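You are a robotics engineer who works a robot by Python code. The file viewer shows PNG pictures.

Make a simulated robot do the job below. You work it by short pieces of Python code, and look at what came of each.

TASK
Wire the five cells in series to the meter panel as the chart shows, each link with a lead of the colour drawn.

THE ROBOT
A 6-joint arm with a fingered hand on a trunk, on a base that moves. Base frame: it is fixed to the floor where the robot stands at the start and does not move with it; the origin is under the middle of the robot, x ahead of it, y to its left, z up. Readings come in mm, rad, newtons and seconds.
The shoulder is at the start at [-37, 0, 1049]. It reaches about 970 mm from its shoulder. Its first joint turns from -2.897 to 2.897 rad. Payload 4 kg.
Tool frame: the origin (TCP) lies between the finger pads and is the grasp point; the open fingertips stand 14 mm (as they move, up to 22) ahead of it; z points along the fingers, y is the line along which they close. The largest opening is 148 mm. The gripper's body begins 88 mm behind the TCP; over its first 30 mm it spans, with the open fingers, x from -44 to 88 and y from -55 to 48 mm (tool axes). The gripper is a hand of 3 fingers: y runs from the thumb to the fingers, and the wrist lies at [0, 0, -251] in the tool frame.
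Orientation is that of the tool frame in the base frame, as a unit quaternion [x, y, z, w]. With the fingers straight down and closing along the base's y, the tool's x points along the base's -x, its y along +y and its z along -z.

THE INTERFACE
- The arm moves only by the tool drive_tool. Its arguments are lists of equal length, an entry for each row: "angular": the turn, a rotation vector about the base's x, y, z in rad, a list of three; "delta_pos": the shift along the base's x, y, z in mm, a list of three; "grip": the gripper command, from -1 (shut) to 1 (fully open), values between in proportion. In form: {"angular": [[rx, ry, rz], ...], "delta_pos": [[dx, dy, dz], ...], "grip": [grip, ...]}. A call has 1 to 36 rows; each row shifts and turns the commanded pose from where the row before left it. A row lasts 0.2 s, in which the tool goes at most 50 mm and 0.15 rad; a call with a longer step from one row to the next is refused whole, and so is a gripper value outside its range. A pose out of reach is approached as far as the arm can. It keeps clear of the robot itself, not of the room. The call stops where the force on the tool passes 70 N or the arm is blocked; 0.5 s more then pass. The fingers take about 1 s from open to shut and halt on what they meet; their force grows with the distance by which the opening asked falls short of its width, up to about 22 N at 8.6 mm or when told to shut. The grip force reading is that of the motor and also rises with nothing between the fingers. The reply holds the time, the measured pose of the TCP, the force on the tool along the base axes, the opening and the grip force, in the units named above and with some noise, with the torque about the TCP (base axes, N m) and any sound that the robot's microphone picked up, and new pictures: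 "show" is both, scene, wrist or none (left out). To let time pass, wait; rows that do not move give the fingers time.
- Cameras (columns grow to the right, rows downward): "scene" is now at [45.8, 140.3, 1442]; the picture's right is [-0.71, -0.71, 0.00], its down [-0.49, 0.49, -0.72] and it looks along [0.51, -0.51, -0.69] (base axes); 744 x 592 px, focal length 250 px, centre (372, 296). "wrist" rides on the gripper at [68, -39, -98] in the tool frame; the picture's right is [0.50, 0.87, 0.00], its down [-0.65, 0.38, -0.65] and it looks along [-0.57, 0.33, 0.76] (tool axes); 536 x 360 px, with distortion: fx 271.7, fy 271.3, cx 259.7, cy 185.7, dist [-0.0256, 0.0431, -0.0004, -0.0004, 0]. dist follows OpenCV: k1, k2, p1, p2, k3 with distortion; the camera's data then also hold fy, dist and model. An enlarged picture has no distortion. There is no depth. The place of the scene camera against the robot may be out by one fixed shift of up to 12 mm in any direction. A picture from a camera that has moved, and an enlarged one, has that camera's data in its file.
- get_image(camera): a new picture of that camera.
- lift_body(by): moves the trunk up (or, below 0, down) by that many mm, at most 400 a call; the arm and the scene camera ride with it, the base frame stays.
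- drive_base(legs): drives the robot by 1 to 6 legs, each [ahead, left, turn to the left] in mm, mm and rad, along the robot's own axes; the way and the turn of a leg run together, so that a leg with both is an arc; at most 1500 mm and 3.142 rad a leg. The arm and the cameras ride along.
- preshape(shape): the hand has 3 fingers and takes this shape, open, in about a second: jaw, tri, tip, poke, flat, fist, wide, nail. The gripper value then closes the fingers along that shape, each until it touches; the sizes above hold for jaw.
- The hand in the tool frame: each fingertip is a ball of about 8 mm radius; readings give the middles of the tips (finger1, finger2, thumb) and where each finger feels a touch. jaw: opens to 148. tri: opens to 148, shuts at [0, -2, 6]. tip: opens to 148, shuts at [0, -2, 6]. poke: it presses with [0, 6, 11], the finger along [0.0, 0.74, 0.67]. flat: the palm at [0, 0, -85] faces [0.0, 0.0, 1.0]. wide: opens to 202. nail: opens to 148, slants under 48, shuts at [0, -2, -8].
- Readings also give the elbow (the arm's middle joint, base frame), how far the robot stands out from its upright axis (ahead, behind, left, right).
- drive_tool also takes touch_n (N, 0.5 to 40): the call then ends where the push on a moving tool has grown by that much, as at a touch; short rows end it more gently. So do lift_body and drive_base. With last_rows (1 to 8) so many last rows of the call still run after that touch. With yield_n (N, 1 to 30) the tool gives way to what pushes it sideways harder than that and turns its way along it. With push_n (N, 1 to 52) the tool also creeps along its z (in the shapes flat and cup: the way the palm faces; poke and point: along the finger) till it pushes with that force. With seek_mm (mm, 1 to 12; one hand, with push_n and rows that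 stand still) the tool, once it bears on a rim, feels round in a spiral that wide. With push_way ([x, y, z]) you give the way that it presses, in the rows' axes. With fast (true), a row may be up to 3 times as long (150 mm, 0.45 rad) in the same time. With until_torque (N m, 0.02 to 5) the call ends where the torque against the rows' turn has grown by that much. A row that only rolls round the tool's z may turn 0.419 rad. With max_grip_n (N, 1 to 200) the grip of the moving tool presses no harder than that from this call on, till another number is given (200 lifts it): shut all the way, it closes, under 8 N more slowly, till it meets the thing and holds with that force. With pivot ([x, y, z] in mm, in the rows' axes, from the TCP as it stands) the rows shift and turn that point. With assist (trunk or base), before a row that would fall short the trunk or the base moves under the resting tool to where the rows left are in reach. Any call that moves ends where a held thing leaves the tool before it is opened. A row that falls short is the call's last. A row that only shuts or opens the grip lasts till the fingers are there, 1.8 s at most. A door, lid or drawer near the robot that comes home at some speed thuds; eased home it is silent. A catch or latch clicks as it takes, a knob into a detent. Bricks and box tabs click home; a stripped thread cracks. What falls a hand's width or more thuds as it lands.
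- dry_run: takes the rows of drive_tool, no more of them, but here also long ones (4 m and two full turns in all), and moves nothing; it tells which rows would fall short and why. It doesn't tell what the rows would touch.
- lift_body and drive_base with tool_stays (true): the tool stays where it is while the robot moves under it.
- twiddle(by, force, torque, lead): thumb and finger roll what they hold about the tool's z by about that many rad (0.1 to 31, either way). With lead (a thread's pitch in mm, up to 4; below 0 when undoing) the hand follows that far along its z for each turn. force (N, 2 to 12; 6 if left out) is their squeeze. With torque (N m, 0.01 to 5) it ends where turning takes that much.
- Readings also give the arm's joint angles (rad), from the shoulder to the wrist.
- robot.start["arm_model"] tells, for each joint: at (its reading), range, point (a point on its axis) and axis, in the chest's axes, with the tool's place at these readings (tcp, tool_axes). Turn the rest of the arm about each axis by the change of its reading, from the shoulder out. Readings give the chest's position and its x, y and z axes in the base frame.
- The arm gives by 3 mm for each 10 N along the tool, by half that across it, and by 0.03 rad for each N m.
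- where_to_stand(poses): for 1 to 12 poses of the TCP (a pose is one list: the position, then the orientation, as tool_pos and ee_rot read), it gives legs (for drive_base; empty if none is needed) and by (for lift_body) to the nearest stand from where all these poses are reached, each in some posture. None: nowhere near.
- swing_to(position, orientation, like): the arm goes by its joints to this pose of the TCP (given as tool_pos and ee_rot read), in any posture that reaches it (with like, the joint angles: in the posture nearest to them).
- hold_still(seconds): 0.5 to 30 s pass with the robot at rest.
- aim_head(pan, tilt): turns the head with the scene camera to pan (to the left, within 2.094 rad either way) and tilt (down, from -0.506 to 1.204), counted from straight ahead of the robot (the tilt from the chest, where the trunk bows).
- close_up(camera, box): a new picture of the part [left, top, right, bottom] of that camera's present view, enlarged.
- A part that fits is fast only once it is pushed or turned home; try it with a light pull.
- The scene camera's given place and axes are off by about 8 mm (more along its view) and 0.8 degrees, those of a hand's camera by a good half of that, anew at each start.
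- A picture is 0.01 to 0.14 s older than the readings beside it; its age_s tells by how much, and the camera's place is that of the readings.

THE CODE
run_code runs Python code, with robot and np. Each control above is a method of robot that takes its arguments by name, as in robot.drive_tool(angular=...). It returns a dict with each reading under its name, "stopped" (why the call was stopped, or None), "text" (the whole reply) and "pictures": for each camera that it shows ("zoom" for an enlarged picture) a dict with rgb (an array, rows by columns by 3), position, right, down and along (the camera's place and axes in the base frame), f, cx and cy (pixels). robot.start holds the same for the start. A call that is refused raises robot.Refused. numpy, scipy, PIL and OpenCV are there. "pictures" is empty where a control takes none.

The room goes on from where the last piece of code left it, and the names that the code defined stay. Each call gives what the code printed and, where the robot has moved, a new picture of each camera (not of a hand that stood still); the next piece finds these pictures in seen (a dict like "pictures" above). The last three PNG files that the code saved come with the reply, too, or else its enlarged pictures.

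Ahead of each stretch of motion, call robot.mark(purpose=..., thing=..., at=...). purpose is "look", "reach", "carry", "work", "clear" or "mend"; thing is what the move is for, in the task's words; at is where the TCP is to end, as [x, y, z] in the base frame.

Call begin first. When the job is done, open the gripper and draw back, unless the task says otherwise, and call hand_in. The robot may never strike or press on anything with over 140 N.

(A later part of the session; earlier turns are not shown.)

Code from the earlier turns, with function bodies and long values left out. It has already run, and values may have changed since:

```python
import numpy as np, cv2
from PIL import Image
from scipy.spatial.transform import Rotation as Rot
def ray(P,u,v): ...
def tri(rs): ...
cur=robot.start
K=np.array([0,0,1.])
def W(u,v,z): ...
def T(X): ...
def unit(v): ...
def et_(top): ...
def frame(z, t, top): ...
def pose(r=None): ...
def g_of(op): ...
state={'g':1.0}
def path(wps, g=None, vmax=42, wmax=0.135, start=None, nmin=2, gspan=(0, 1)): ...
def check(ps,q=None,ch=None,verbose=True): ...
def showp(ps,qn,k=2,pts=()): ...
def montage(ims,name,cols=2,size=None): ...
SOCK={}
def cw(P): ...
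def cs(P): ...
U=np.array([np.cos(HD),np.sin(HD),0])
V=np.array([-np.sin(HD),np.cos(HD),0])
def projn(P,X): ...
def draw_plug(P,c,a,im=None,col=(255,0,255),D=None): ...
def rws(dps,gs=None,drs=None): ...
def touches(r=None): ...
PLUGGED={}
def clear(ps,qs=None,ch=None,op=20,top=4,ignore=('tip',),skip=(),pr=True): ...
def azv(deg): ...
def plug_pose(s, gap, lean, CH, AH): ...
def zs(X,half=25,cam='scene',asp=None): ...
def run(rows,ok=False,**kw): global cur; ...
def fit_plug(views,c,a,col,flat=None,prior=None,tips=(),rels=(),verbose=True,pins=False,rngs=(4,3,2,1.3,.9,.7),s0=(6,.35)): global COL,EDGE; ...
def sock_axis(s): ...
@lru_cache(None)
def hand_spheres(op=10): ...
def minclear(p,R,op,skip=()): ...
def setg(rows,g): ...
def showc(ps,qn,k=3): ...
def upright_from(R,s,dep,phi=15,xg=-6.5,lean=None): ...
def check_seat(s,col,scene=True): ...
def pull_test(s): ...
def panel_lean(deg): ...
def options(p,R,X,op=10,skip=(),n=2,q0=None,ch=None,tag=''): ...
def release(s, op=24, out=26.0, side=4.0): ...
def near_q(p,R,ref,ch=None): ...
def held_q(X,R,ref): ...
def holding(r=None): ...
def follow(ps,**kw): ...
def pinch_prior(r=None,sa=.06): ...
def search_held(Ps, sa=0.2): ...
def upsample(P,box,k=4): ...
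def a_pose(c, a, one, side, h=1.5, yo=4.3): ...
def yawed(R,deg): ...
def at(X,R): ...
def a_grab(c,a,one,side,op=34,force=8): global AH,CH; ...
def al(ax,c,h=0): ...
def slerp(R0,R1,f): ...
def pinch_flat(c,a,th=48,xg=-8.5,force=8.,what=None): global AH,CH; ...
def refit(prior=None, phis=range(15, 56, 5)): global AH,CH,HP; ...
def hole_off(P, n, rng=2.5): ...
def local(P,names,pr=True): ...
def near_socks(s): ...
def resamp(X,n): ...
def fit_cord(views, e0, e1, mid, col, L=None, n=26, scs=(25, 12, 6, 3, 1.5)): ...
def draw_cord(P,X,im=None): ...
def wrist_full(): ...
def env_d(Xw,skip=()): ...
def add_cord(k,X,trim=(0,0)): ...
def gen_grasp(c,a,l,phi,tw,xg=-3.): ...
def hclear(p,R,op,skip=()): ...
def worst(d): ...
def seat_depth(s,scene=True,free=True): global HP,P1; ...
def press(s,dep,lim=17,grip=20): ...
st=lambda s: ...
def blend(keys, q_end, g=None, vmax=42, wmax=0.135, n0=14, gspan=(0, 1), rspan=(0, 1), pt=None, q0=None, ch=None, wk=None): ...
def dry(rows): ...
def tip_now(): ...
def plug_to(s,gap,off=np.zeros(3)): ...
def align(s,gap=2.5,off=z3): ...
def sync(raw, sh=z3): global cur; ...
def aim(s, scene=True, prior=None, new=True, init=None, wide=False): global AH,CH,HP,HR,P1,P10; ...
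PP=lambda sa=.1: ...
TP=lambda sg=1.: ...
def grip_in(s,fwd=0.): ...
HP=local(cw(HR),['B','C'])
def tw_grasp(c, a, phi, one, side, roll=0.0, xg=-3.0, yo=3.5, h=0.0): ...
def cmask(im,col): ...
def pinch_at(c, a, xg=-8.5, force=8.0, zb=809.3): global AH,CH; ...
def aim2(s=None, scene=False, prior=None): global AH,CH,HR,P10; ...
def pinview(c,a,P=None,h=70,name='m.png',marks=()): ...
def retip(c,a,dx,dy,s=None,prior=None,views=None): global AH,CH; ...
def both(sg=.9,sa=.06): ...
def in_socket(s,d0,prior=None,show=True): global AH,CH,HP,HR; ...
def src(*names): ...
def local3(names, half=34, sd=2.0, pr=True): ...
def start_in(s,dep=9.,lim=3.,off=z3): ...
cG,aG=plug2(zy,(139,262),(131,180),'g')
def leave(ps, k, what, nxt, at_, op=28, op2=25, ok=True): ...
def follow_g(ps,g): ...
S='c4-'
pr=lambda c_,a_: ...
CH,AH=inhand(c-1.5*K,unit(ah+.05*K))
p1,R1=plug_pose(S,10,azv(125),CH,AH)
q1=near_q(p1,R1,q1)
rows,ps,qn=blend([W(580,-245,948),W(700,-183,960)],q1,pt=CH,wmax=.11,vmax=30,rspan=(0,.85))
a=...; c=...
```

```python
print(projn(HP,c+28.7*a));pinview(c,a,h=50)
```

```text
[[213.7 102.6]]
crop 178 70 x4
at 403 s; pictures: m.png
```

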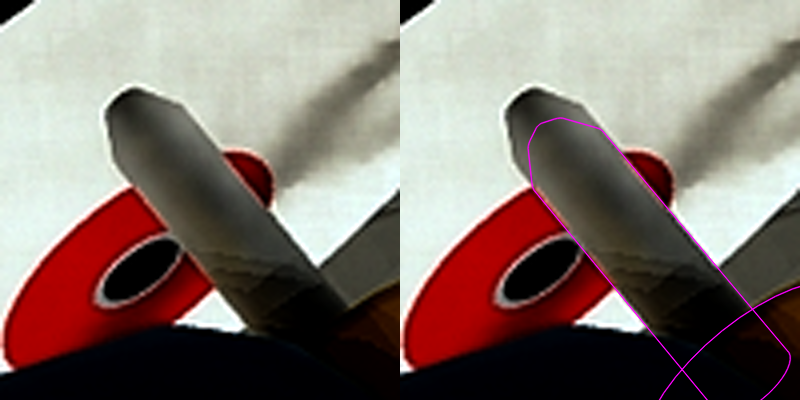

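```python
c,a=retip(c,a,-5.5,-7,S,prior=both())
montage([cv2.resize(draw_plug(HP,c,a),None,fx=1.6,fy=1.6,interpolation=cv2.INTER_CUBIC)],'m.png',1)
```

```text
fit c [ 730.5 -174.7  940.1] a [-0.047  0.029 -0.998] n [36] cost 5.9 tipsd 0.75 pins 
in hand c [ 1.19  0.54 13.01] a [ 0.08 -0.76  0.64] phi 50.0 az -84
    touch x -6.6 r 6.5 ang -83
    touch x -8.2 r 6.5 ang 77
tip - socket [ 0.3 -0.  11.3] tilt 3.2
at 403 s; pictures: m.png
```

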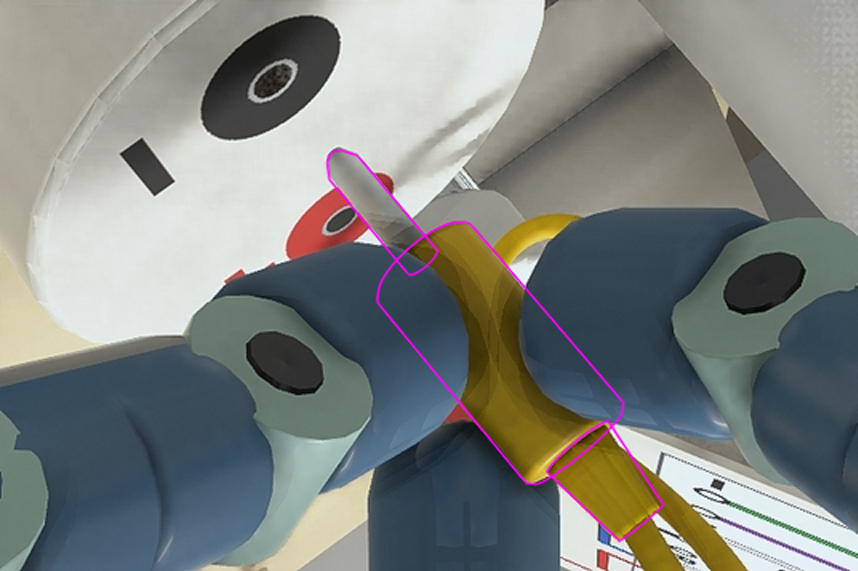

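```python
align(S,3);touches();print(cur['fingertips'])
c,a=aim(S,scene=False,prior=both());print(projn(HP,c+28.7*a));pinview(c,a,h=50,name='p.png',marks=[SOCK[S]])
```

```text
t 404.6 | uvz [ 720.5 -165.9  940.8] F [ 0.7 -0.1 -0.1] w 13.4 gf 5.0 q [0.11, 0.53, 0.0, 1.59, -1.26, 0.71, 1.84] STOP: stopped in row 3: the held thing left the tool; the commanded pose is now the measured one
    stops so far 1
t 405.0 | uvz [ 720.6 -167.   939.6] F [ 0.6 -0.3 -0.5] w 12.1 gf 3.6 q [0.11, 0.54, 0.0, 1.59, -1.26, 0.7, 1.84] 
    stops so far 1
   tipsW [array([ 735.6, -165.2,  938.3]), array([ 716.2, -179.1,  939.3]), array([ 717.6, -163.9,  928.7])] touchW [array([ 731.7, -168.6,  938.2]), array([ 721. , -177.3,  939.7]), None]
[[12.9, 5.0, 6.4], [-11.0, 3.4, 5.8], [0.5, -11.1, 3.8]]
   holes [('c4-', [-0.86, -0.7], np.float64(1.56)), ('c4+', [-1.14, -0.74], np.float64(0.46))]
fit c [ 728.9 -175.7  931.2] a [-0.004 -0.097 -0.995] n [33] cost 4.8 tipsd 1.29 pins [(-0.0, 3.9)]
in hand c [ 0.89  0.52 13.6 ] a [ 0.01 -0.71  0.7 ] phi 45.3 az -89
    touch x -7.7 r 7.1 ang -74
    touch x -8.3 r 7.1 ang 76
tip - socket [-0.1 -4.8  2.5] tilt 5.6 hand vs reading [ 1.4 -0.6  0.1]
[[213.9 110.2]]
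crop 179 78 x4
at 405 s; pictures: scene, wrist, m.png, p.png
```

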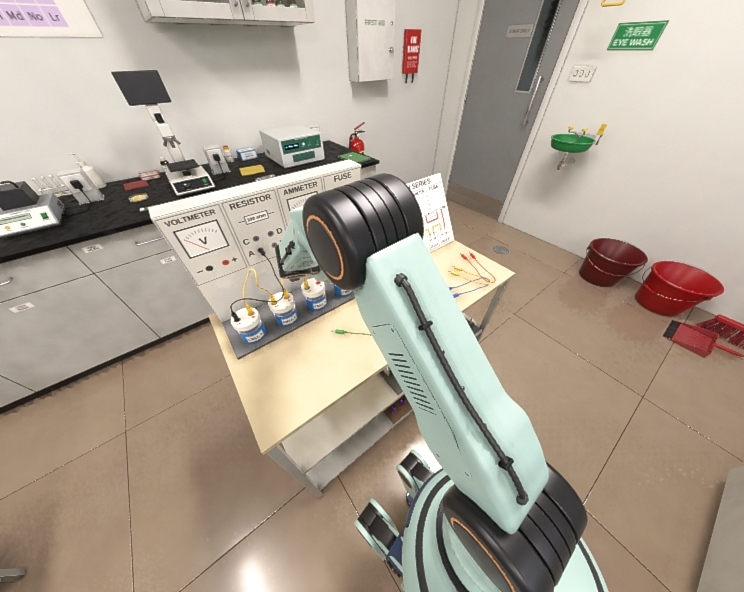

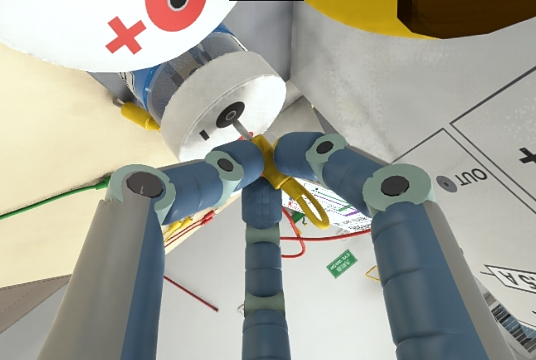

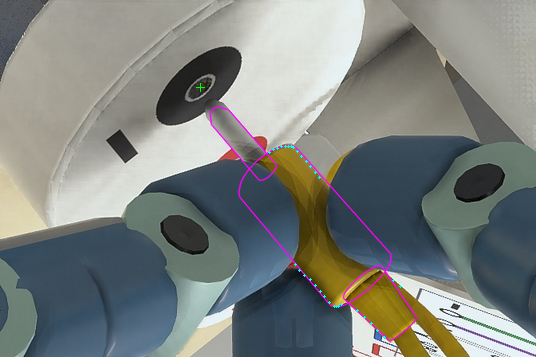

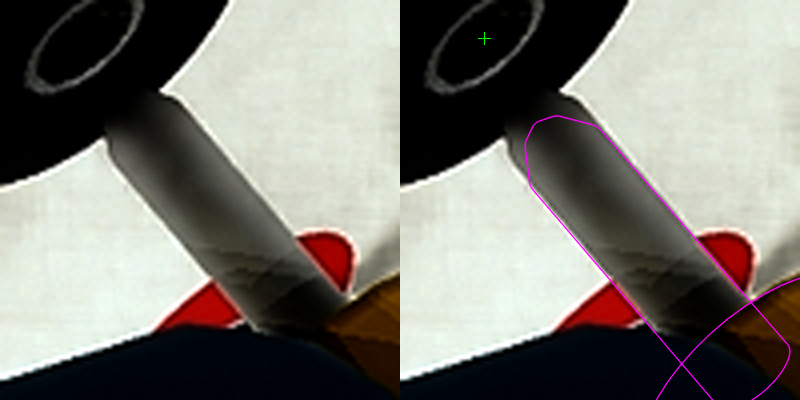

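```python
c,a=retip(c,a,-5.5,-8,S,prior=both())
montage([cv2.resize(draw_plug(HP,c,a),None,fx=1.6,fy=1.6,interpolation=cv2.INTER_CUBIC)],'m.png',1)
p,R=pose();clear([(p,R),(p-14*K,R)],None,op=10,top=6);print(T(p+R@np.array([68,-39,-98.])),T(R[:,2]))
```

```text
fit c [ 728.9 -175.2  931.3] a [-0.017  0.008 -1.   ] n [33] cost 6.7 tipsd 0.78 pins 
in hand c [ 1.15  0.35 13.23] a [ 0.07 -0.77  0.63] phi 50.6 az -85
    touch x -7.0 r 7.4 ang -70
    touch x -8.4 r 7.0 ang 75
tip - socket [-0.5 -1.2  2.4] tilt 1.1
clear [('cell4', (3, 'tip', 1)), ('cell3', (15, 'fin', 1)), ('plug c3-', (15, 'cam', 1)), ('plug c2+', (24, 'cam', 1)), ('cell2', (42, 'cam', 1)), ('plug c2-', (60, 'cam', 1))]
[713.4 -45.7 968.5] [ 0.4 -0.6 -0.6]
at 405 s; pictures: m.png
```

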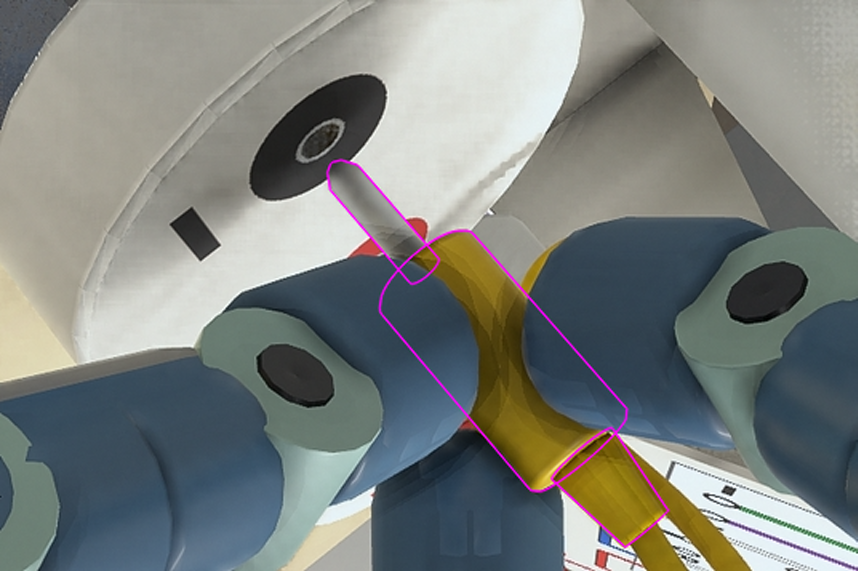

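```python
d=start_in(S,10,lim=2.5,off=.2*V);touches();print(cur['fingertips'])
c,a,dep=in_socket(S,d)
```

```text
t 406.1 | uvz [ 722.2 -166.3  937.4] F [ 0.9  0.8 -1.1] w 13.8 gf 5.8 q [0.11, 0.54, 0.0, 1.59, -1.26, 0.71, 1.85] STOP: stopped in row 3: the held thing left the tool; the commanded pose is now the measured one
    stops so far 1
t 407.1 | uvz [ 722.  -164.4  935.4] F [ 0.4 -0.6  0.5] w 13.0 gf 4.9 q [0.1, 0.55, 0.0, 1.58, -1.26, 0.71, 1.85] STOP: stopped in row 3: the held thing left the tool; the commanded pose is now the measured one
    stops so far 1
t 408.4 | uvz [ 721.9 -165.5  932.2] F [-0.2 -0.5  1.1] w 13.1 gf 8.0 q [0.1, 0.56, 0.0, 1.58, -1.27, 0.71, 1.86] STOP: stopped in row 4: the force on the tool changed by as much as was asked; the commanded pos
    stops so far 1
tip [-0.5  0.8 -5. ]
   tipsW [array([ 735.8, -163. ,  931.8]), array([ 716.3, -176.7,  932.9]), array([ 719.3, -163. ,  923.7])] touchW [array([ 731.2, -167.5,  932.1]), array([ 722. , -174.7,  932.2]), array([ 723.2, -168.9,  924.9])]
[[12.4, 4.8, 4.9], [-11.4, 3.2, 4.0], [0.2, -8.8, 2.8]]
fit c [ 729.8 -174.8  922.5] a [-0.06   0.038 -0.997] n [32] cost 4.5 tipsd 0.49 pins 
in hand c [-0.55  0.55 14.4 ] a [ 0.05 -0.8   0.59] phi 53.6 az -86
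    touch x -8.6 r 8.4 ang -55
    touch x -8.4 r 6.6 ang 47
    touch x -1.0 r 8.0 ang 2
depth 6.3 tilt 4.1
at 408 s; pictures: scene, wrist, m.png
```

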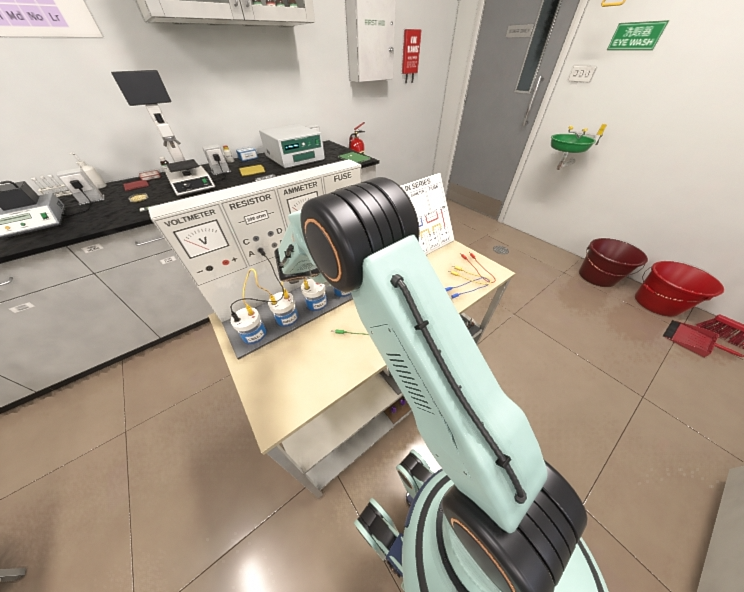

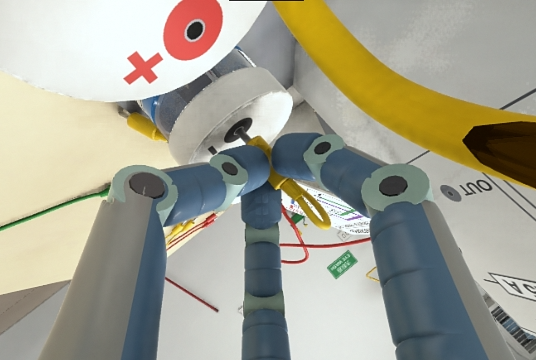

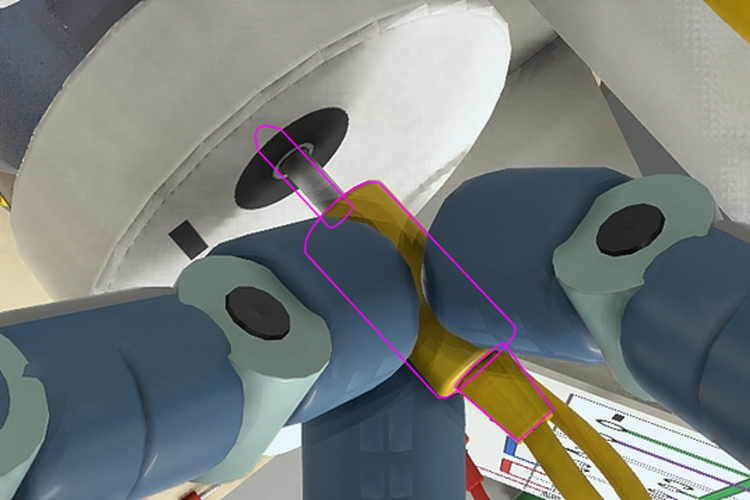

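```python
run(rws([-1.3*K,-1.3*K,-1.2*K,-.8*K]),touch_n=6,ok=True);touches()
c,a,dep=in_socket(S,dep+2.5)
def regrip2(s,dep,yaw,phi=20,xg=-7.,op=23,lift=2.,fy=.6,ft=.3):
    p0,R0=pose();ax=sock_axis(s);Y=lambda f:Rot.from_rotvec(-ax*np.radians(yaw*f)).as_matrix()
    _,Ru=upright_from(R0,s,dep,phi,xg);p2,R2=upright_from(Y(1)@R0,s,dep,phi,xg);Rm=Y(fy)@slerp(R0,Ru,ft)
    pm0=SOCK[s]+Y(fy)@(p0-SOCK[s]);e=p2-pm0;pm=pm0+(e@ax)*ax*.8+(e-(e@ax)*ax)*.3-lift*ax
    rows,ps=path([(pm,Rm),(p2,R2)],wmax=.125);qs=check(ps);clear(ps[2:],qs[2:],op=op,skip=(s,))
    print('camera',[T(p+R@np.array([72,-41,-105.])).round().tolist() for p,R in ps])
    rows['grip']=[state['g']]+[g_of(op)]*(len(rows['grip'])-1)
    return rows
rows=regrip2(S,dep,38);dry(rows)
Wf=wrist_full();Image.fromarray(Wf['rgb']).save('a.png')
```

```text
t 409.6 | uvz [ 721.9 -164.7  929.2] F [-0.9  1.1  3.1] w 13.6 gf 8.1 q [0.1, 0.56, 0.0, 1.59, -1.28, 0.7, 1.87] 
    stops so far 1
   tipsW [array([ 734.5, -163.6,  928.8]), array([ 716.3, -175.9,  929.9]), array([ 719.3, -162.3,  920.7])] touchW [array([ 732.5, -166.7,  928.2]), array([ 721.3, -174. ,  929.7]), array([ 723.3, -168.4,  922.2])]
fit c [ 729.2 -173.8  920.4] a [-0.037 -0.003 -0.999] n [31] cost 3.7 tipsd 0.57 pins 
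in hand c [-0.84  1.21 14.51] a [ 0.05 -0.77  0.63] phi 50.9 az -87
    touch x -7.6 r 9.0 ang -63
    touch x -8.6 r 7.3 ang 46
    touch x -1.2 r 8.2 ang 1
depth 8.4 tilt 2.1
rows 10 err 0.0002 step 0.49 qend [ 0.35  0.58  0.    1.32  0.05  0.73 -0.06] min [ 0.1   0.45  0.    1.32 -1.28  0.3  -0.06] max [0.35 0.58 0.   1.68 0.05 0.73 1.87] min|q6| 0.30
clear [('cell4', (4, 'tip', 0)), ('cell3', (23, 'fin', 0)), ('plug c3-', (28, 'cam', 0)), ('plug c2+', (36, 'cam', 0))]
camera [[713.0, -34.0, 960.0], [709.0, -35.0, 962.0], [699.0, -39.0, 967.0], [687.0, -44.0, 972.0], [677.0, -50.0, 977.0], [668.0, -57.0, 982.0], [665.0, -63.0, 990.0], [665.0, -70.0, 998.0], [666.0, -77.0, 1006.0], [668.0, -83.0, 1012.0], [669.0, -86.0, 1014.0]]
dry: every row is in reach
at 410 s; pictures: scene, wrist, m.png, a.png
```

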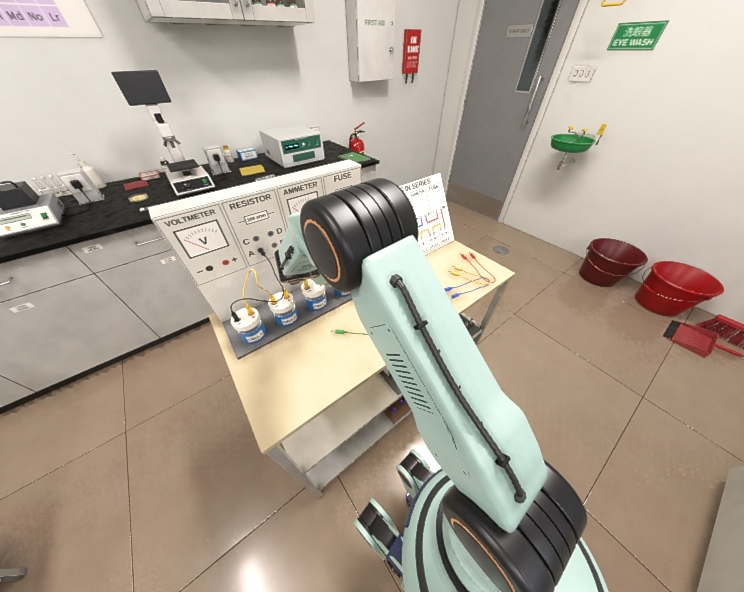

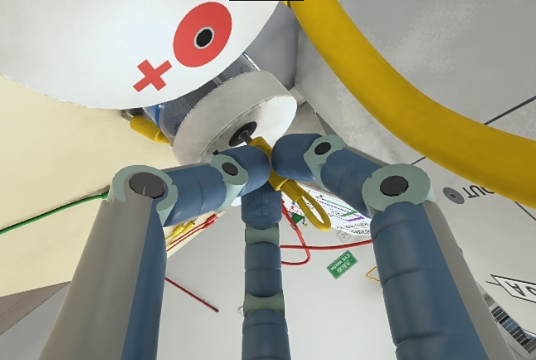

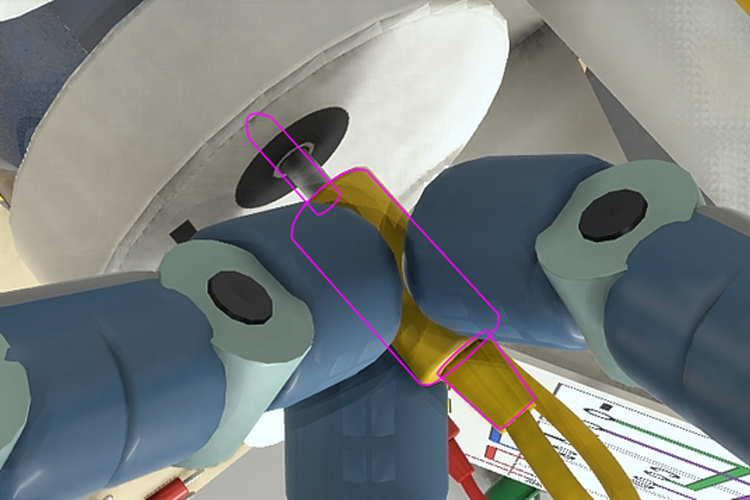

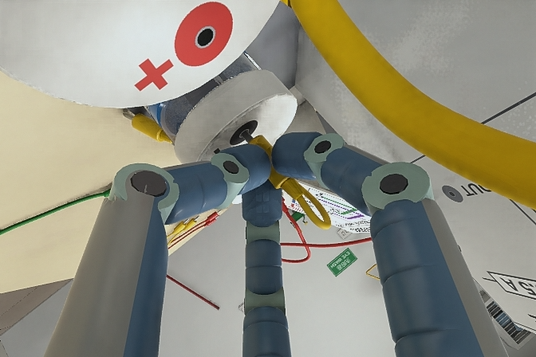

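```python
rows=regrip2(S,dep,36,fy=.55,ft=.48)
if dry(rows):
    run(rows,ok=True);touches()
    c,a,dep=in_socket(S,dep)
```

```text
rows 9 err 0.0001 step 0.36 qend [ 0.35  0.58  0.    1.32  0.03  0.73 -0.  ] min [ 0.1   0.48  0.    1.32 -1.28  0.43 -0.  ] max [0.35 0.58 0.   1.61 0.03 0.73 1.87] min|q6| 0.43
clear [('cell4', (4, 'tip', 0)), ('cell3', (23, 'fin', 0)), ('plug c3-', (29, 'cam', 0)), ('plug c2+', (37, 'cam', 0))]
camera [[713.0, -34.0, 960.0], [710.0, -35.0, 963.0], [701.0, -39.0, 970.0], [692.0, -44.0, 978.0], [683.0, -51.0, 986.0], [677.0, -58.0, 993.0], [673.0, -66.0, 1000.0], [672.0, -73.0, 1007.0], [672.0, -81.0, 1012.0], [672.0, -84.0, 1014.0]]
dry: every row is in reach
t 411.7 | uvz [ 725.9 -174.   932.4] F [-0.3  0.4  0.4] w 23.0 gf 0.1 q [0.35, 0.58, 0.0, 1.32, 0.04, 0.73, -0.01] 
    stops so far 1
   tipsW [array([ 740.8, -160.2,  928.7]), array([ 733.3, -191.3,  930.4]), array([ 708.7, -171.4,  919.4])] touchW []
fit c [ 730.7 -176.4  918.8] a [-0.095  0.125 -0.988] n [71] cost 11.4 tipsd 0.56 pins 
in hand c [-1.69 -0.05 14.9 ] a [ 0.13 -0.45  0.88] phi 27.9 az -74
depth 9.7 tilt 9.0
at 412 s; pictures: scene, wrist, m.png
```

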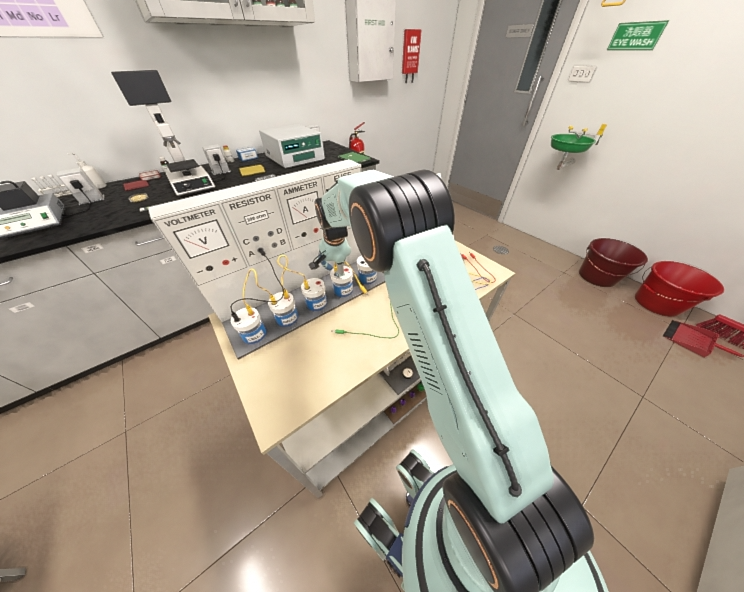

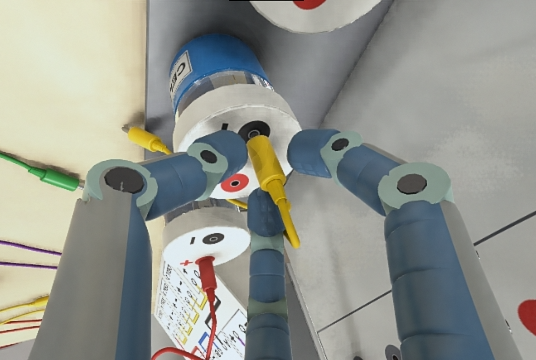

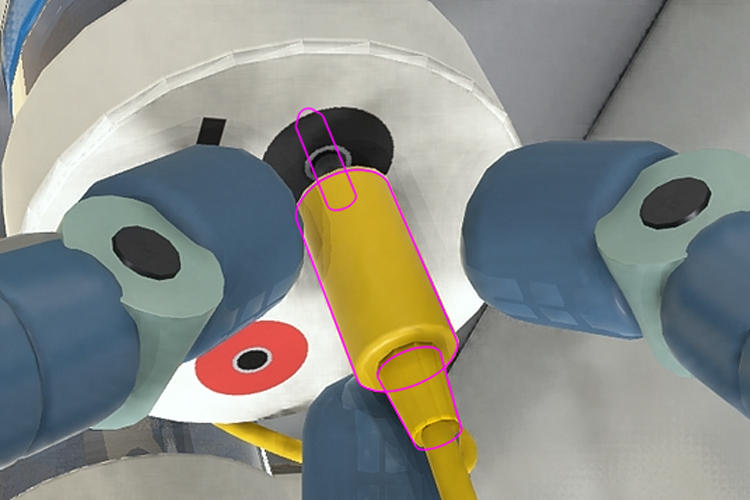

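```python
grip_in(S,fwd=4.);print(cur['fingertips'])
r=press(S,dep)
```

```text
centre err [ 1.  -0.1  0. ]
t 413.2 | uvz [ 727.2 -174.1  925.2] F [-2.   1.5  0.8] w 17.0 gf 19.6 q [0.35, 0.59, 0.0, 1.32, 0.04, 0.72, -0.01] 
    stops so far 1
   tipsW [array([ 734.9, -165.9,  922.7]), array([ 730.7, -185.1,  924.5]), array([ 717.5, -171.8,  917. ])] touchW [array([ 731.5, -169. ,  922.9]), array([ 730. , -179.5,  924.6]), array([ 720.8, -173.4,  917.6])]
[[9.8, 4.5, 4.0], [-9.9, 5.2, 2.9], [0.3, -12.2, 4.3]]
t 414.9 | uvz [ 726.2 -173.2  917.4] F [-1.4  2.3 13.5] w 17.9 gf 20.1 q [0.35, 0.6, 0.0, 1.33, 0.04, 0.7, -0.01] 
    heard snap
    stops so far 1
   tipsW [array([ 735.9, -165. ,  915.8]), array([ 730.6, -184.2,  917.6]), array([ 715.6, -172.1,  910.6])] touchW [array([ 731.2, -168.3,  915.6]), array([ 729.5, -179.4,  917.1]), array([ 720.9, -172.7,  910. ])]
at 415 s; pictures: scene, wrist
```

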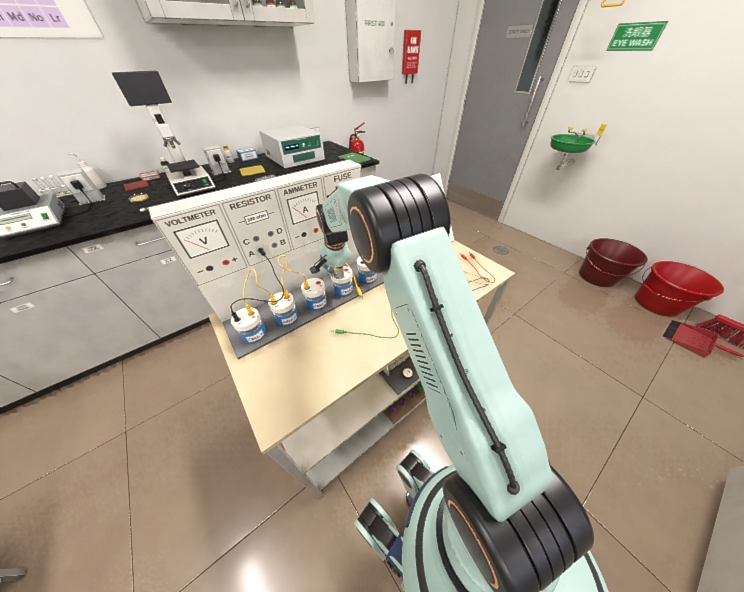

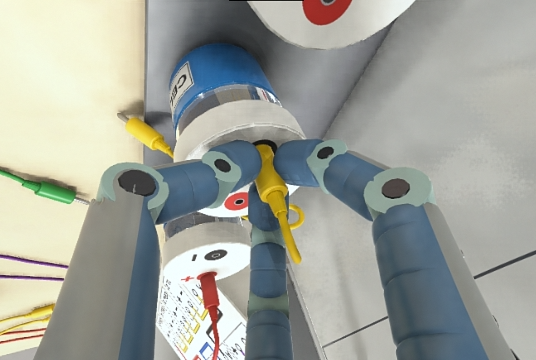

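```python
pull_test(S);PLUGGED[S]='y'
c,a,dep=in_socket(S,16,show=False)
zy=cs(zs(W(710,-225,870),30));Wf=wrist_full();Wz=cw(zs(W(680,-225,820),50,'wrist'))
Image.fromarray(zy['rgb']).save('a.png');montage([Wf['rgb'],Wz['rgb']],'b.png',2)
```

```text
t 415.5 | uvz [ 727.3 -174.3  917.5] F [ 1.7 -1.1  3.2] w 18.0 gf 20.5 q [0.35, 0.59, 0.0, 1.33, 0.04, 0.7, -0.01] 
    stops so far 1
t 416.9 | uvz [ 726.  -174.7  918.8] F [ 1.7 -0.3 -0.4] w 17.4 gf 19.4 q [0.35, 0.59, 0.0, 1.33, 0.04, 0.71, -0.01] 
    stops so far 1
moved by pull 1.3 pull 0.4
fit c [ 728.5 -175.1  911.5] a [ 0.001  0.079 -0.997] n [39] cost 4.8 tipsd 0.70 pins 
in hand c [-0.39 -1.16  7.47] a [ 0.11 -0.35  0.93] phi 21.5 az -73
    touch x -4.6 r 7.8 ang -87
    touch x -5.4 r 4.8 ang 143
    touch x 0.4 r 7.0 ang 10
depth 17.2 tilt 4.5
at 417 s; pictures: scene, wrist, a.png, b.png
```

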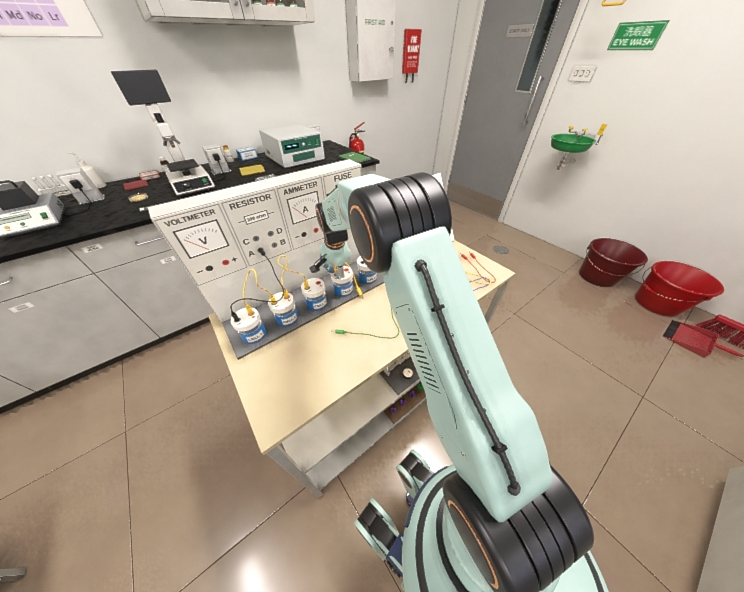

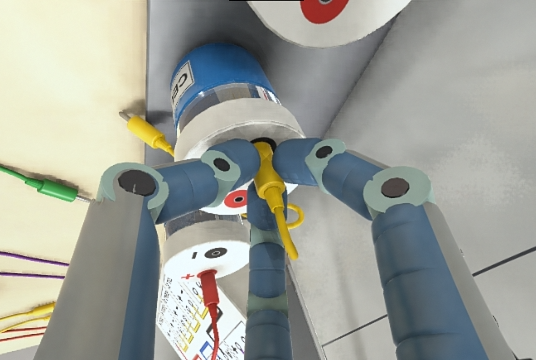

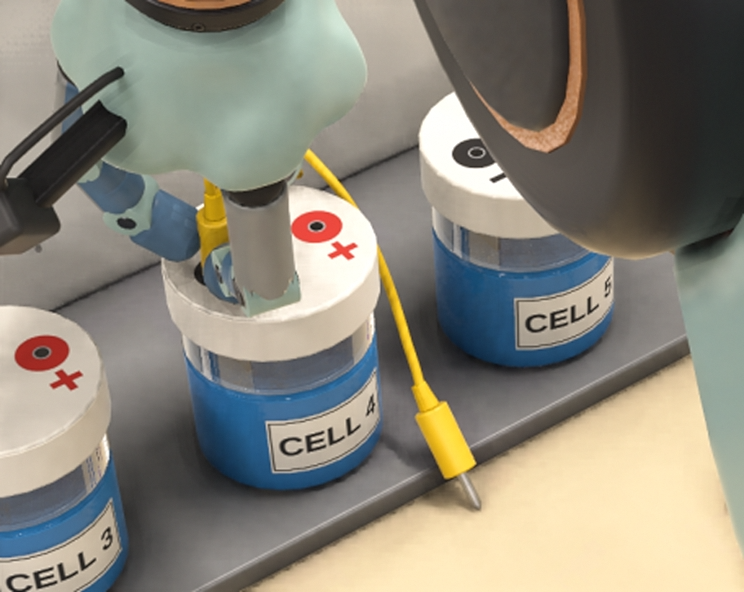

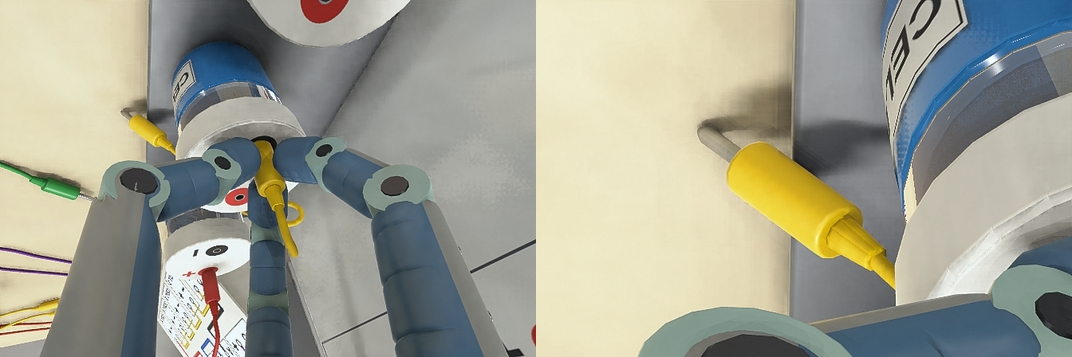

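```python
tip,e1=tri([ray(zy,478,508),ray(Wz,700-536,127)]);rel,e2=tri([ray(zy,419,384),ray(Wz,879-536,262)]);print(T(tip),e1,T(rel),e2,np.linalg.norm(tip-rel))
a=unit(tip-rel);c,a=fit_plug([zy,Wz],(tip+rel)/2-3*a,a,'y');cY,aY=c,a
print('az %.0f el %.0f'%(np.degrees(np.arctan2(a@V,a@U)),np.degrees(np.arcsin(a[2]))))
Xy=fit_cord([zy,Wf],(SOCK['c4-']+13*K,-K),(cY,aY),[W(735,-185,965),W(760,-215,950),W(755,-235,915),W(720,-238,875)],'y',L=255)
print(np.array([T(x) for x in Xy[::3]]).round())
montage([draw_cord(zy,Xy,draw_plug(zy,c,a)),draw_cord(Wf,Xy)],'a.png',2)
```

```text
[ 660.5 -230.5  800.4] [1.3, 1.3] [ 694.  -230.1  839.4] [0.7, 0.7] 51.40239128281569
fit c [ 680.2 -231.8  820.2] a [-0.657 -0.009 -0.754] n [64, 45] cost 10.9 tipsd 0.65 pins 
az -179 el -49
cord length 255
[[ 729. -174.  936.]
 [ 741. -197.  945.]
 [ 753. -217.  926.]
 [ 763. -233.  902.]
 [ 784. -245.  883.]
 [ 784. -259.  858.]
 [ 759. -258.  842.]
 [ 731. -246.  843.]
 [ 704. -234.  843.]]
at 417 s; pictures: a.png
```

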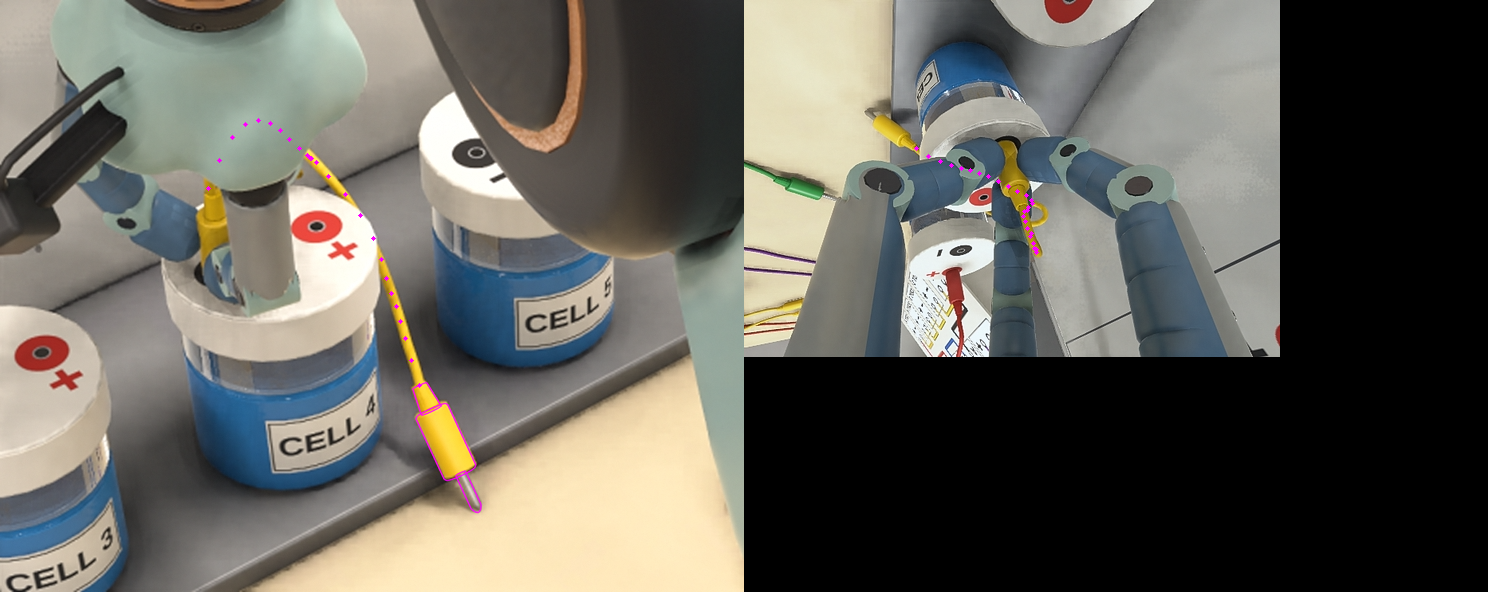

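```python
def search_g(c,a,op=26,phis=(30,36,42,48,54),rolls=range(-90,91,10),tws=range(-180,180,10),xg=-6,skip=(),n=3,ref=None):
    X,r,nm=hand_spheres(op);up=unit(K-(K@a)*a) if ref is None else unit(ref-(ref@a)*a);out={}
    for ph in phis:
        L=[]
        for ro in rolls:
            l=Rot.from_rotvec(a*np.radians(ro)).apply(up)
            for tw in tws:
                p,R=gen_grasp(c,a,l,ph,tw,xg);D=env_d(X@R.T+p,skip);k=min(D,key=lambda k:(D[k]-r).min());j=np.argmin(D[k]-r);L.append((round(float((D[k]-r)[j]),1),ro,tw,k,nm[j]))
        L.sort(key=lambda x:-x[0]);out[ph]=L;print(ph,L[:n],'| th on top:',[x for x in L if abs(x[2])<=10][:2])
    return out
G=search_g(cY,aY)
```

```text
30 [(-1.2, -30, 90, 'cell4', 'fin'), (-1.5, -30, -30, 'cell5', 'palm'), (-2.4, -20, -40, 'cell4', 'fin')] | th on top: [(-12.3, -40, -10, 'cord r1', 'wrist'), (-12.5, -40, 0, 'cell4', 'fin')]
36 [(2.2, -10, -40, 'cell4', 'fin'), (-1.0, -20, -40, 'cell4', 'fin'), (-2.0, -20, -30, 'cell5', 'fin')] | th on top: [(-12.5, -30, -10, 'cell5', 'fin'), (-12.5, -30, 0, 'cell4', 'fin')]
42 [(3.2, -10, -40, 'cell4', 'fin'), (2.7, 0, -160, 'cell4', 'fin'), (2.7, 0, -40, 'cell4', 'fin')] | th on top: [(-12.5, -30, -10, 'cell5', 'fin'), (-12.5, -30, 0, 'cell4', 'fin')]
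48 [(4.3, -10, -40, 'cell4', 'fin'), (3.8, 0, -160, 'cell4', 'fin'), (3.8, 0, -40, 'cell4', 'fin')] | th on top: [(-10.8, -10, -10, 'cell5', 'fin'), (-11.8, 0, -10, 'cell4', 'fin')]
54 [(4.9, 0, -160, 'tray', 'tip'), (4.9, 0, -40, 'tray', 'tip'), (3.4, -10, -160, 'tray', 'tip')] | th on top: [(-6.9, 0, -10, 'cell4', 'fin'), (-9.4, -10, -10, 'cell5', 'fin')]
at 417 s; pictures: none, as the robot has not moved
```

```python
p0,R0=pose();R1=frame(unit(.35*U-K),azv(185),'th')
rows,ps=path([(p0-40*R0[:,2],R0),(W(685,-180,965),slerp(R0,R1,.5)),(W(648,-222,900),R1)]);qs=check(ps);clear(ps[2:],qs[2:],op=28,skip=(S,))
leave(ps,3,'third yellow lead, plugged into cell 4 minus','third yellow lead, second plug',cY,op2=28)
zy=cs(zs(W(710,-225,870),30));Wf=wrist_full();Wz=cw(zs(cY,50,'wrist'))
Image.fromarray(zy['rgb']).save('a.png');montage([Wf['rgb'],Wz['rgb']],'b.png',2)
```

```text
rows 7 err 0.0000 step 0.18 qend [ 0.52  0.49  0.    1.6   0.37  0.61 -0.74] min [ 0.35  0.43  0.    1.32  0.04  0.61 -0.74] max [ 0.52  0.59  0.    1.6   0.37  0.76 -0.01] min|q6| 0.61
clear [('cell4', (23, 'tip', 4)), ('cell5', (41, 'fin', 5)), ('cell3', (55, 'tip', 0)), ('plug c3-', (74, 'fin', 0))]
t 418.0 | uvz [ 725.9 -173.6  923.9] F [ 0.5 -0.  -3.9] w 27.2 gf 0.1 q [0.35, 0.58, 0.0, 1.33, 0.04, 0.71, -0.01] 
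    stops so far 1
t 419.1 | uvz [ 695.5 -176.   961.7] F [ 0.8 -0.3 -0.3] w 27.2 gf 0.0 q [0.39, 0.47, 0.0, 1.42, 0.12, 0.74, -0.19] 
    stops so far 1
t 420.3 | uvz [ 648.9 -221.4  900.8] F [-1.2 -0.2 -0.4] w 27.2 gf 0.1 q [0.52, 0.49, 0.0, 1.6, 0.36, 0.61, -0.73] 
    stops so far 1
at 420 s; pictures: scene, wrist, a.png, b.png
```

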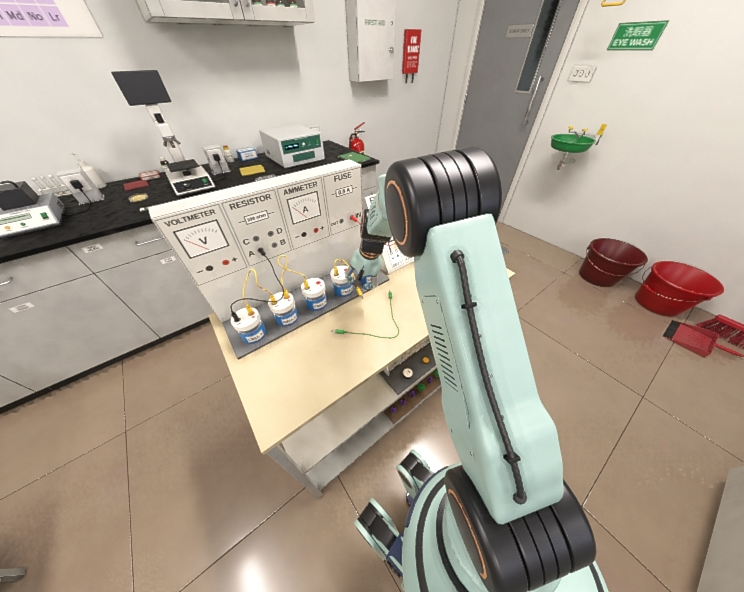

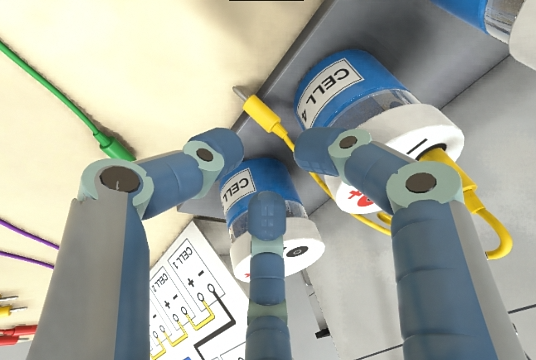

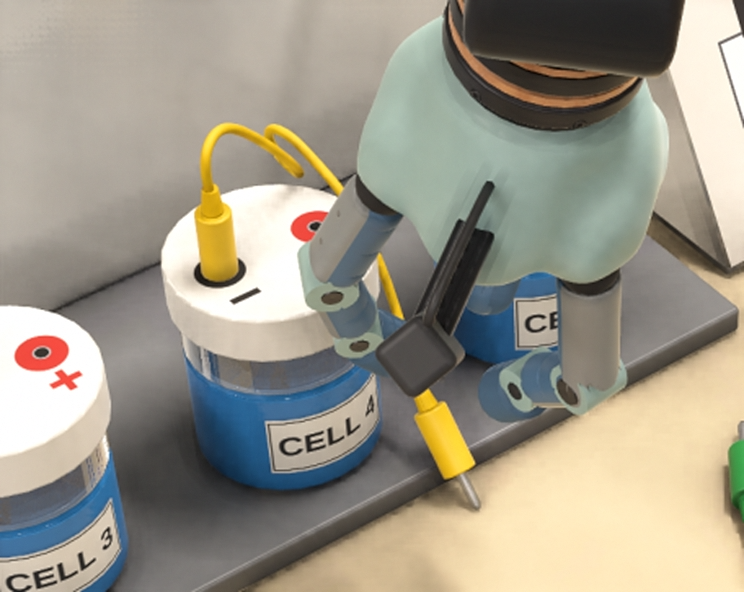

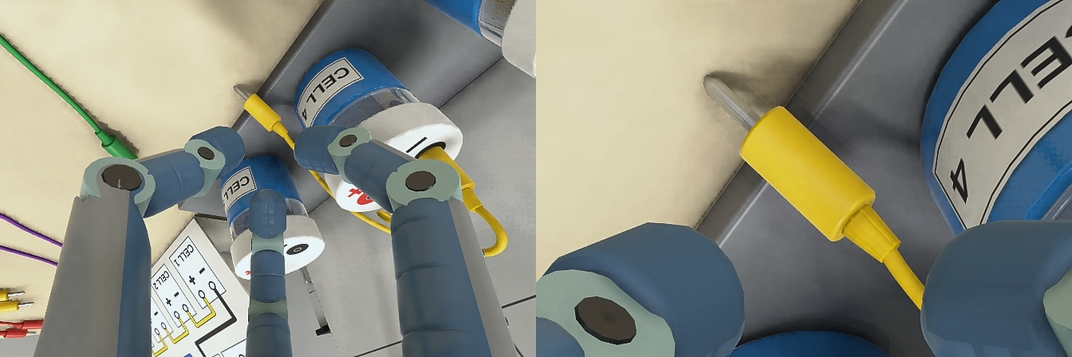

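```python
c,a=fit_plug([zy,Wz],cY,aY,'y');cY,aY=c,a;S='c3+'
for ph in(78,72,66):
  for side in(1,-1):
    p,R=tw_grasp(cY,aY,ph,'th',side,xg=-2.5,yo=3.5);hl=np.cross(K,R[:,2]);lone='left' if (R@et_('th'))@hl>0 else 'right'
    if lone=='right': continue
    print(ph,side,lone,[minclear(p,R,op) for op in(30,22)]);options(p,R,cY,op=28,n=2)
    CHn,AHn=R.T@(cY-p),R.T@aY
    for az in(-165,-150,-135,-120):
        p1,R1=plug_pose(S,-9,azv(az),CHn,AHn);print('   ',az,minclear(p1,R1,20,skip=(S,)),end=' ');options(p1,R1,SOCK[S],op=20,n=1)
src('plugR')
```

```text
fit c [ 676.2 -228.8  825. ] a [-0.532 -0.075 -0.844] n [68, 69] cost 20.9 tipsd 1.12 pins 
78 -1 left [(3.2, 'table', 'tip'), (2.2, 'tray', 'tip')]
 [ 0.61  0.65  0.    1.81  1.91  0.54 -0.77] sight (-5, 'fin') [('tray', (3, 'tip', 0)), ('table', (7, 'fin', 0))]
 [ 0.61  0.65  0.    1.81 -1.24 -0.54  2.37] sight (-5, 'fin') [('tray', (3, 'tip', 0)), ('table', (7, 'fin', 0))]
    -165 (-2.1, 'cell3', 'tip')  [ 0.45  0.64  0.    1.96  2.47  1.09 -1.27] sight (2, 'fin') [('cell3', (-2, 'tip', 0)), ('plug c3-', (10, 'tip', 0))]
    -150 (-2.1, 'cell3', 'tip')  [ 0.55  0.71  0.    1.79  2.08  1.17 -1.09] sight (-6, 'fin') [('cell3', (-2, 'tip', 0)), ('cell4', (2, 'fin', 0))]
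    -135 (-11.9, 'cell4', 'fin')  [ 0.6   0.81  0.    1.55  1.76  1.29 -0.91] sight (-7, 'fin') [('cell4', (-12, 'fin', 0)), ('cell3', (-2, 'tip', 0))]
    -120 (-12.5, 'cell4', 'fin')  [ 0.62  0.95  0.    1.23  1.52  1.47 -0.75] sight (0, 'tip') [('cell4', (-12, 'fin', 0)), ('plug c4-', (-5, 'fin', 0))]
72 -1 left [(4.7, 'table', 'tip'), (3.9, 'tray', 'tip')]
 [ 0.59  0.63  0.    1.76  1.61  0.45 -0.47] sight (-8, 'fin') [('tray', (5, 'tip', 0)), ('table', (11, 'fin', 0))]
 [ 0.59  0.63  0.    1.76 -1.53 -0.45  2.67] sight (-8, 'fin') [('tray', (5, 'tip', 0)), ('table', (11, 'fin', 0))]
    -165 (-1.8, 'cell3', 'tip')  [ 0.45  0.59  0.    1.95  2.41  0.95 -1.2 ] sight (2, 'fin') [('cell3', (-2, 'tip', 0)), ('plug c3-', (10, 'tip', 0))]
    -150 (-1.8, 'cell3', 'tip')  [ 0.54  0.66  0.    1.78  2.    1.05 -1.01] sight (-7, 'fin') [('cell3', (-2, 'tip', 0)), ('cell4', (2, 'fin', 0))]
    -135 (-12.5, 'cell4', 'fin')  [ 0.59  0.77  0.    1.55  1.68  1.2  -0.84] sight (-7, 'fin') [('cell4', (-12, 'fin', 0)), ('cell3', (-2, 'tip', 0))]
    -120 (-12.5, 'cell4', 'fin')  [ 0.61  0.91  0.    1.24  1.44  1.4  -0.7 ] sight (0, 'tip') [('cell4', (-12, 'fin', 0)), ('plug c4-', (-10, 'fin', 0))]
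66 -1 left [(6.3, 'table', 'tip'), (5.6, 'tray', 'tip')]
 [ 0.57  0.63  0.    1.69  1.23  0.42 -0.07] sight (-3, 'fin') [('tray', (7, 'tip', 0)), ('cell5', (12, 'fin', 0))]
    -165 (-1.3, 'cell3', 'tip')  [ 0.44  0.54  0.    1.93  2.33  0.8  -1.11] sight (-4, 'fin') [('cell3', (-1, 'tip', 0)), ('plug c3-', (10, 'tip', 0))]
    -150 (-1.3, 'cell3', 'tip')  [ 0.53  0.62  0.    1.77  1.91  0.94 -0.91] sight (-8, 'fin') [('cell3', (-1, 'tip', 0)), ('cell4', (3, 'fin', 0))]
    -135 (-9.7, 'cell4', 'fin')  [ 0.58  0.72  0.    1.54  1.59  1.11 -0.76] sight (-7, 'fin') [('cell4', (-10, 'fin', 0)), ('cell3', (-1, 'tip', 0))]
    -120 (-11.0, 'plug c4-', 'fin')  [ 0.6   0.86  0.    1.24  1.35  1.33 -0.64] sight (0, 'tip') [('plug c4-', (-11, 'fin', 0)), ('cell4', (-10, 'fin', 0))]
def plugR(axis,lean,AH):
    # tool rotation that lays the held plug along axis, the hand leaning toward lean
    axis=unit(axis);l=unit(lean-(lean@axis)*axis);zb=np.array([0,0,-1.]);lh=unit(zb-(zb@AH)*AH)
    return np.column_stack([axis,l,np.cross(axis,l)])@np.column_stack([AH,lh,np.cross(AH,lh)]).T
at 420 s; pictures: none, as the robot has not moved
```

```python
cY,aY=W(680.2,-231.8,820.2),unit(W(-.657,-.009,-.754)-W(0,0,0))
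pg,Rg=tw_grasp(cY,aY,72,'th',-1,xg=-3.5,yo=3.5);print([minclear(pg,Rg,op) for op in(30,22)])
qh=near_q(pg-32*Rg[:,2],Rg,[0.59,0.63,0,1.76,1.61,0.45,-0.47])
rows,ps,qn=blend([W(640,-226,880)],qh,n0=8);showp(ps,qn,2);clear(ps,qn,op=30)
robot.mark(purpose='reach',thing='third yellow lead, second plug',at=[float(x) for x in pg])
if dry(rows):
    follow_g(ps,g_of(31))
    Wz=cw(zs(cY,60,'wrist'));zy=cs(zs(cY,17));Image.fromarray(np.hstack([cv2.resize(draw_plug(Wz,cY,aY),(888,592)),draw_plug(zy,cY,aY)])).save('a.png')
```

```text
[(2.9, 'table', 'tip'), (1.8, 'tray', 'tip')]
0 [ 649. -221.  901.] z [ 0.33 -0.   -0.94] q [ 0.52  0.49  0.    1.6   0.36  0.61 -0.73]
2 [ 645. -222.  896.] z [ 0.34  0.01 -0.94] q [ 0.53  0.49  0.    1.62  0.42  0.59 -0.64]
4 [ 641. -224.  888.] z [ 0.37  0.03 -0.93] q [ 0.54  0.49  0.    1.66  0.51  0.55 -0.5 ]
6 [ 640. -226.  880.] z [ 0.39  0.04 -0.92] q [ 0.56  0.5   0.    1.69  0.61  0.51 -0.35]
8 [ 641. -228.  873.] z [ 0.42  0.04 -0.91] q [ 0.56  0.5   0.    1.71  0.7   0.48 -0.21]
10 [ 645. -230.  867.] z [ 0.45  0.03 -0.89] q [ 0.57  0.52  0.    1.73  0.8   0.44 -0.06]
12 [ 653. -233.  861.] z [ 0.48  0.02 -0.88] q [0.57 0.53 0.   1.73 0.9  0.4  0.09]
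14 [ 662. -235.  855.] z [ 0.51  0.01 -0.86] q [0.56 0.55 0.   1.72 0.99 0.37 0.23]
15 [ 664. -236.  854.] z [ 0.51  0.01 -0.86] q [0.56 0.56 0.   1.72 1.01 0.36 0.26]
clear [('cell5', (18, 'fin', 15)), ('cell4', (20, 'fin', 8)), ('tray', (32, 'tip', 15)), ('table', (39, 'fin', 15))]
dry: every row is in reach
t 423.8 | uvz [ 663.7 -235.7  853.9] F [-0.3  0.3 -0.2] w 30.1 gf 0.1 q [0.56, 0.56, 0.0, 1.72, 1.02, 0.36, 0.25] 
    stops so far 1
at 424 s; pictures: scene, wrist, a.png
```

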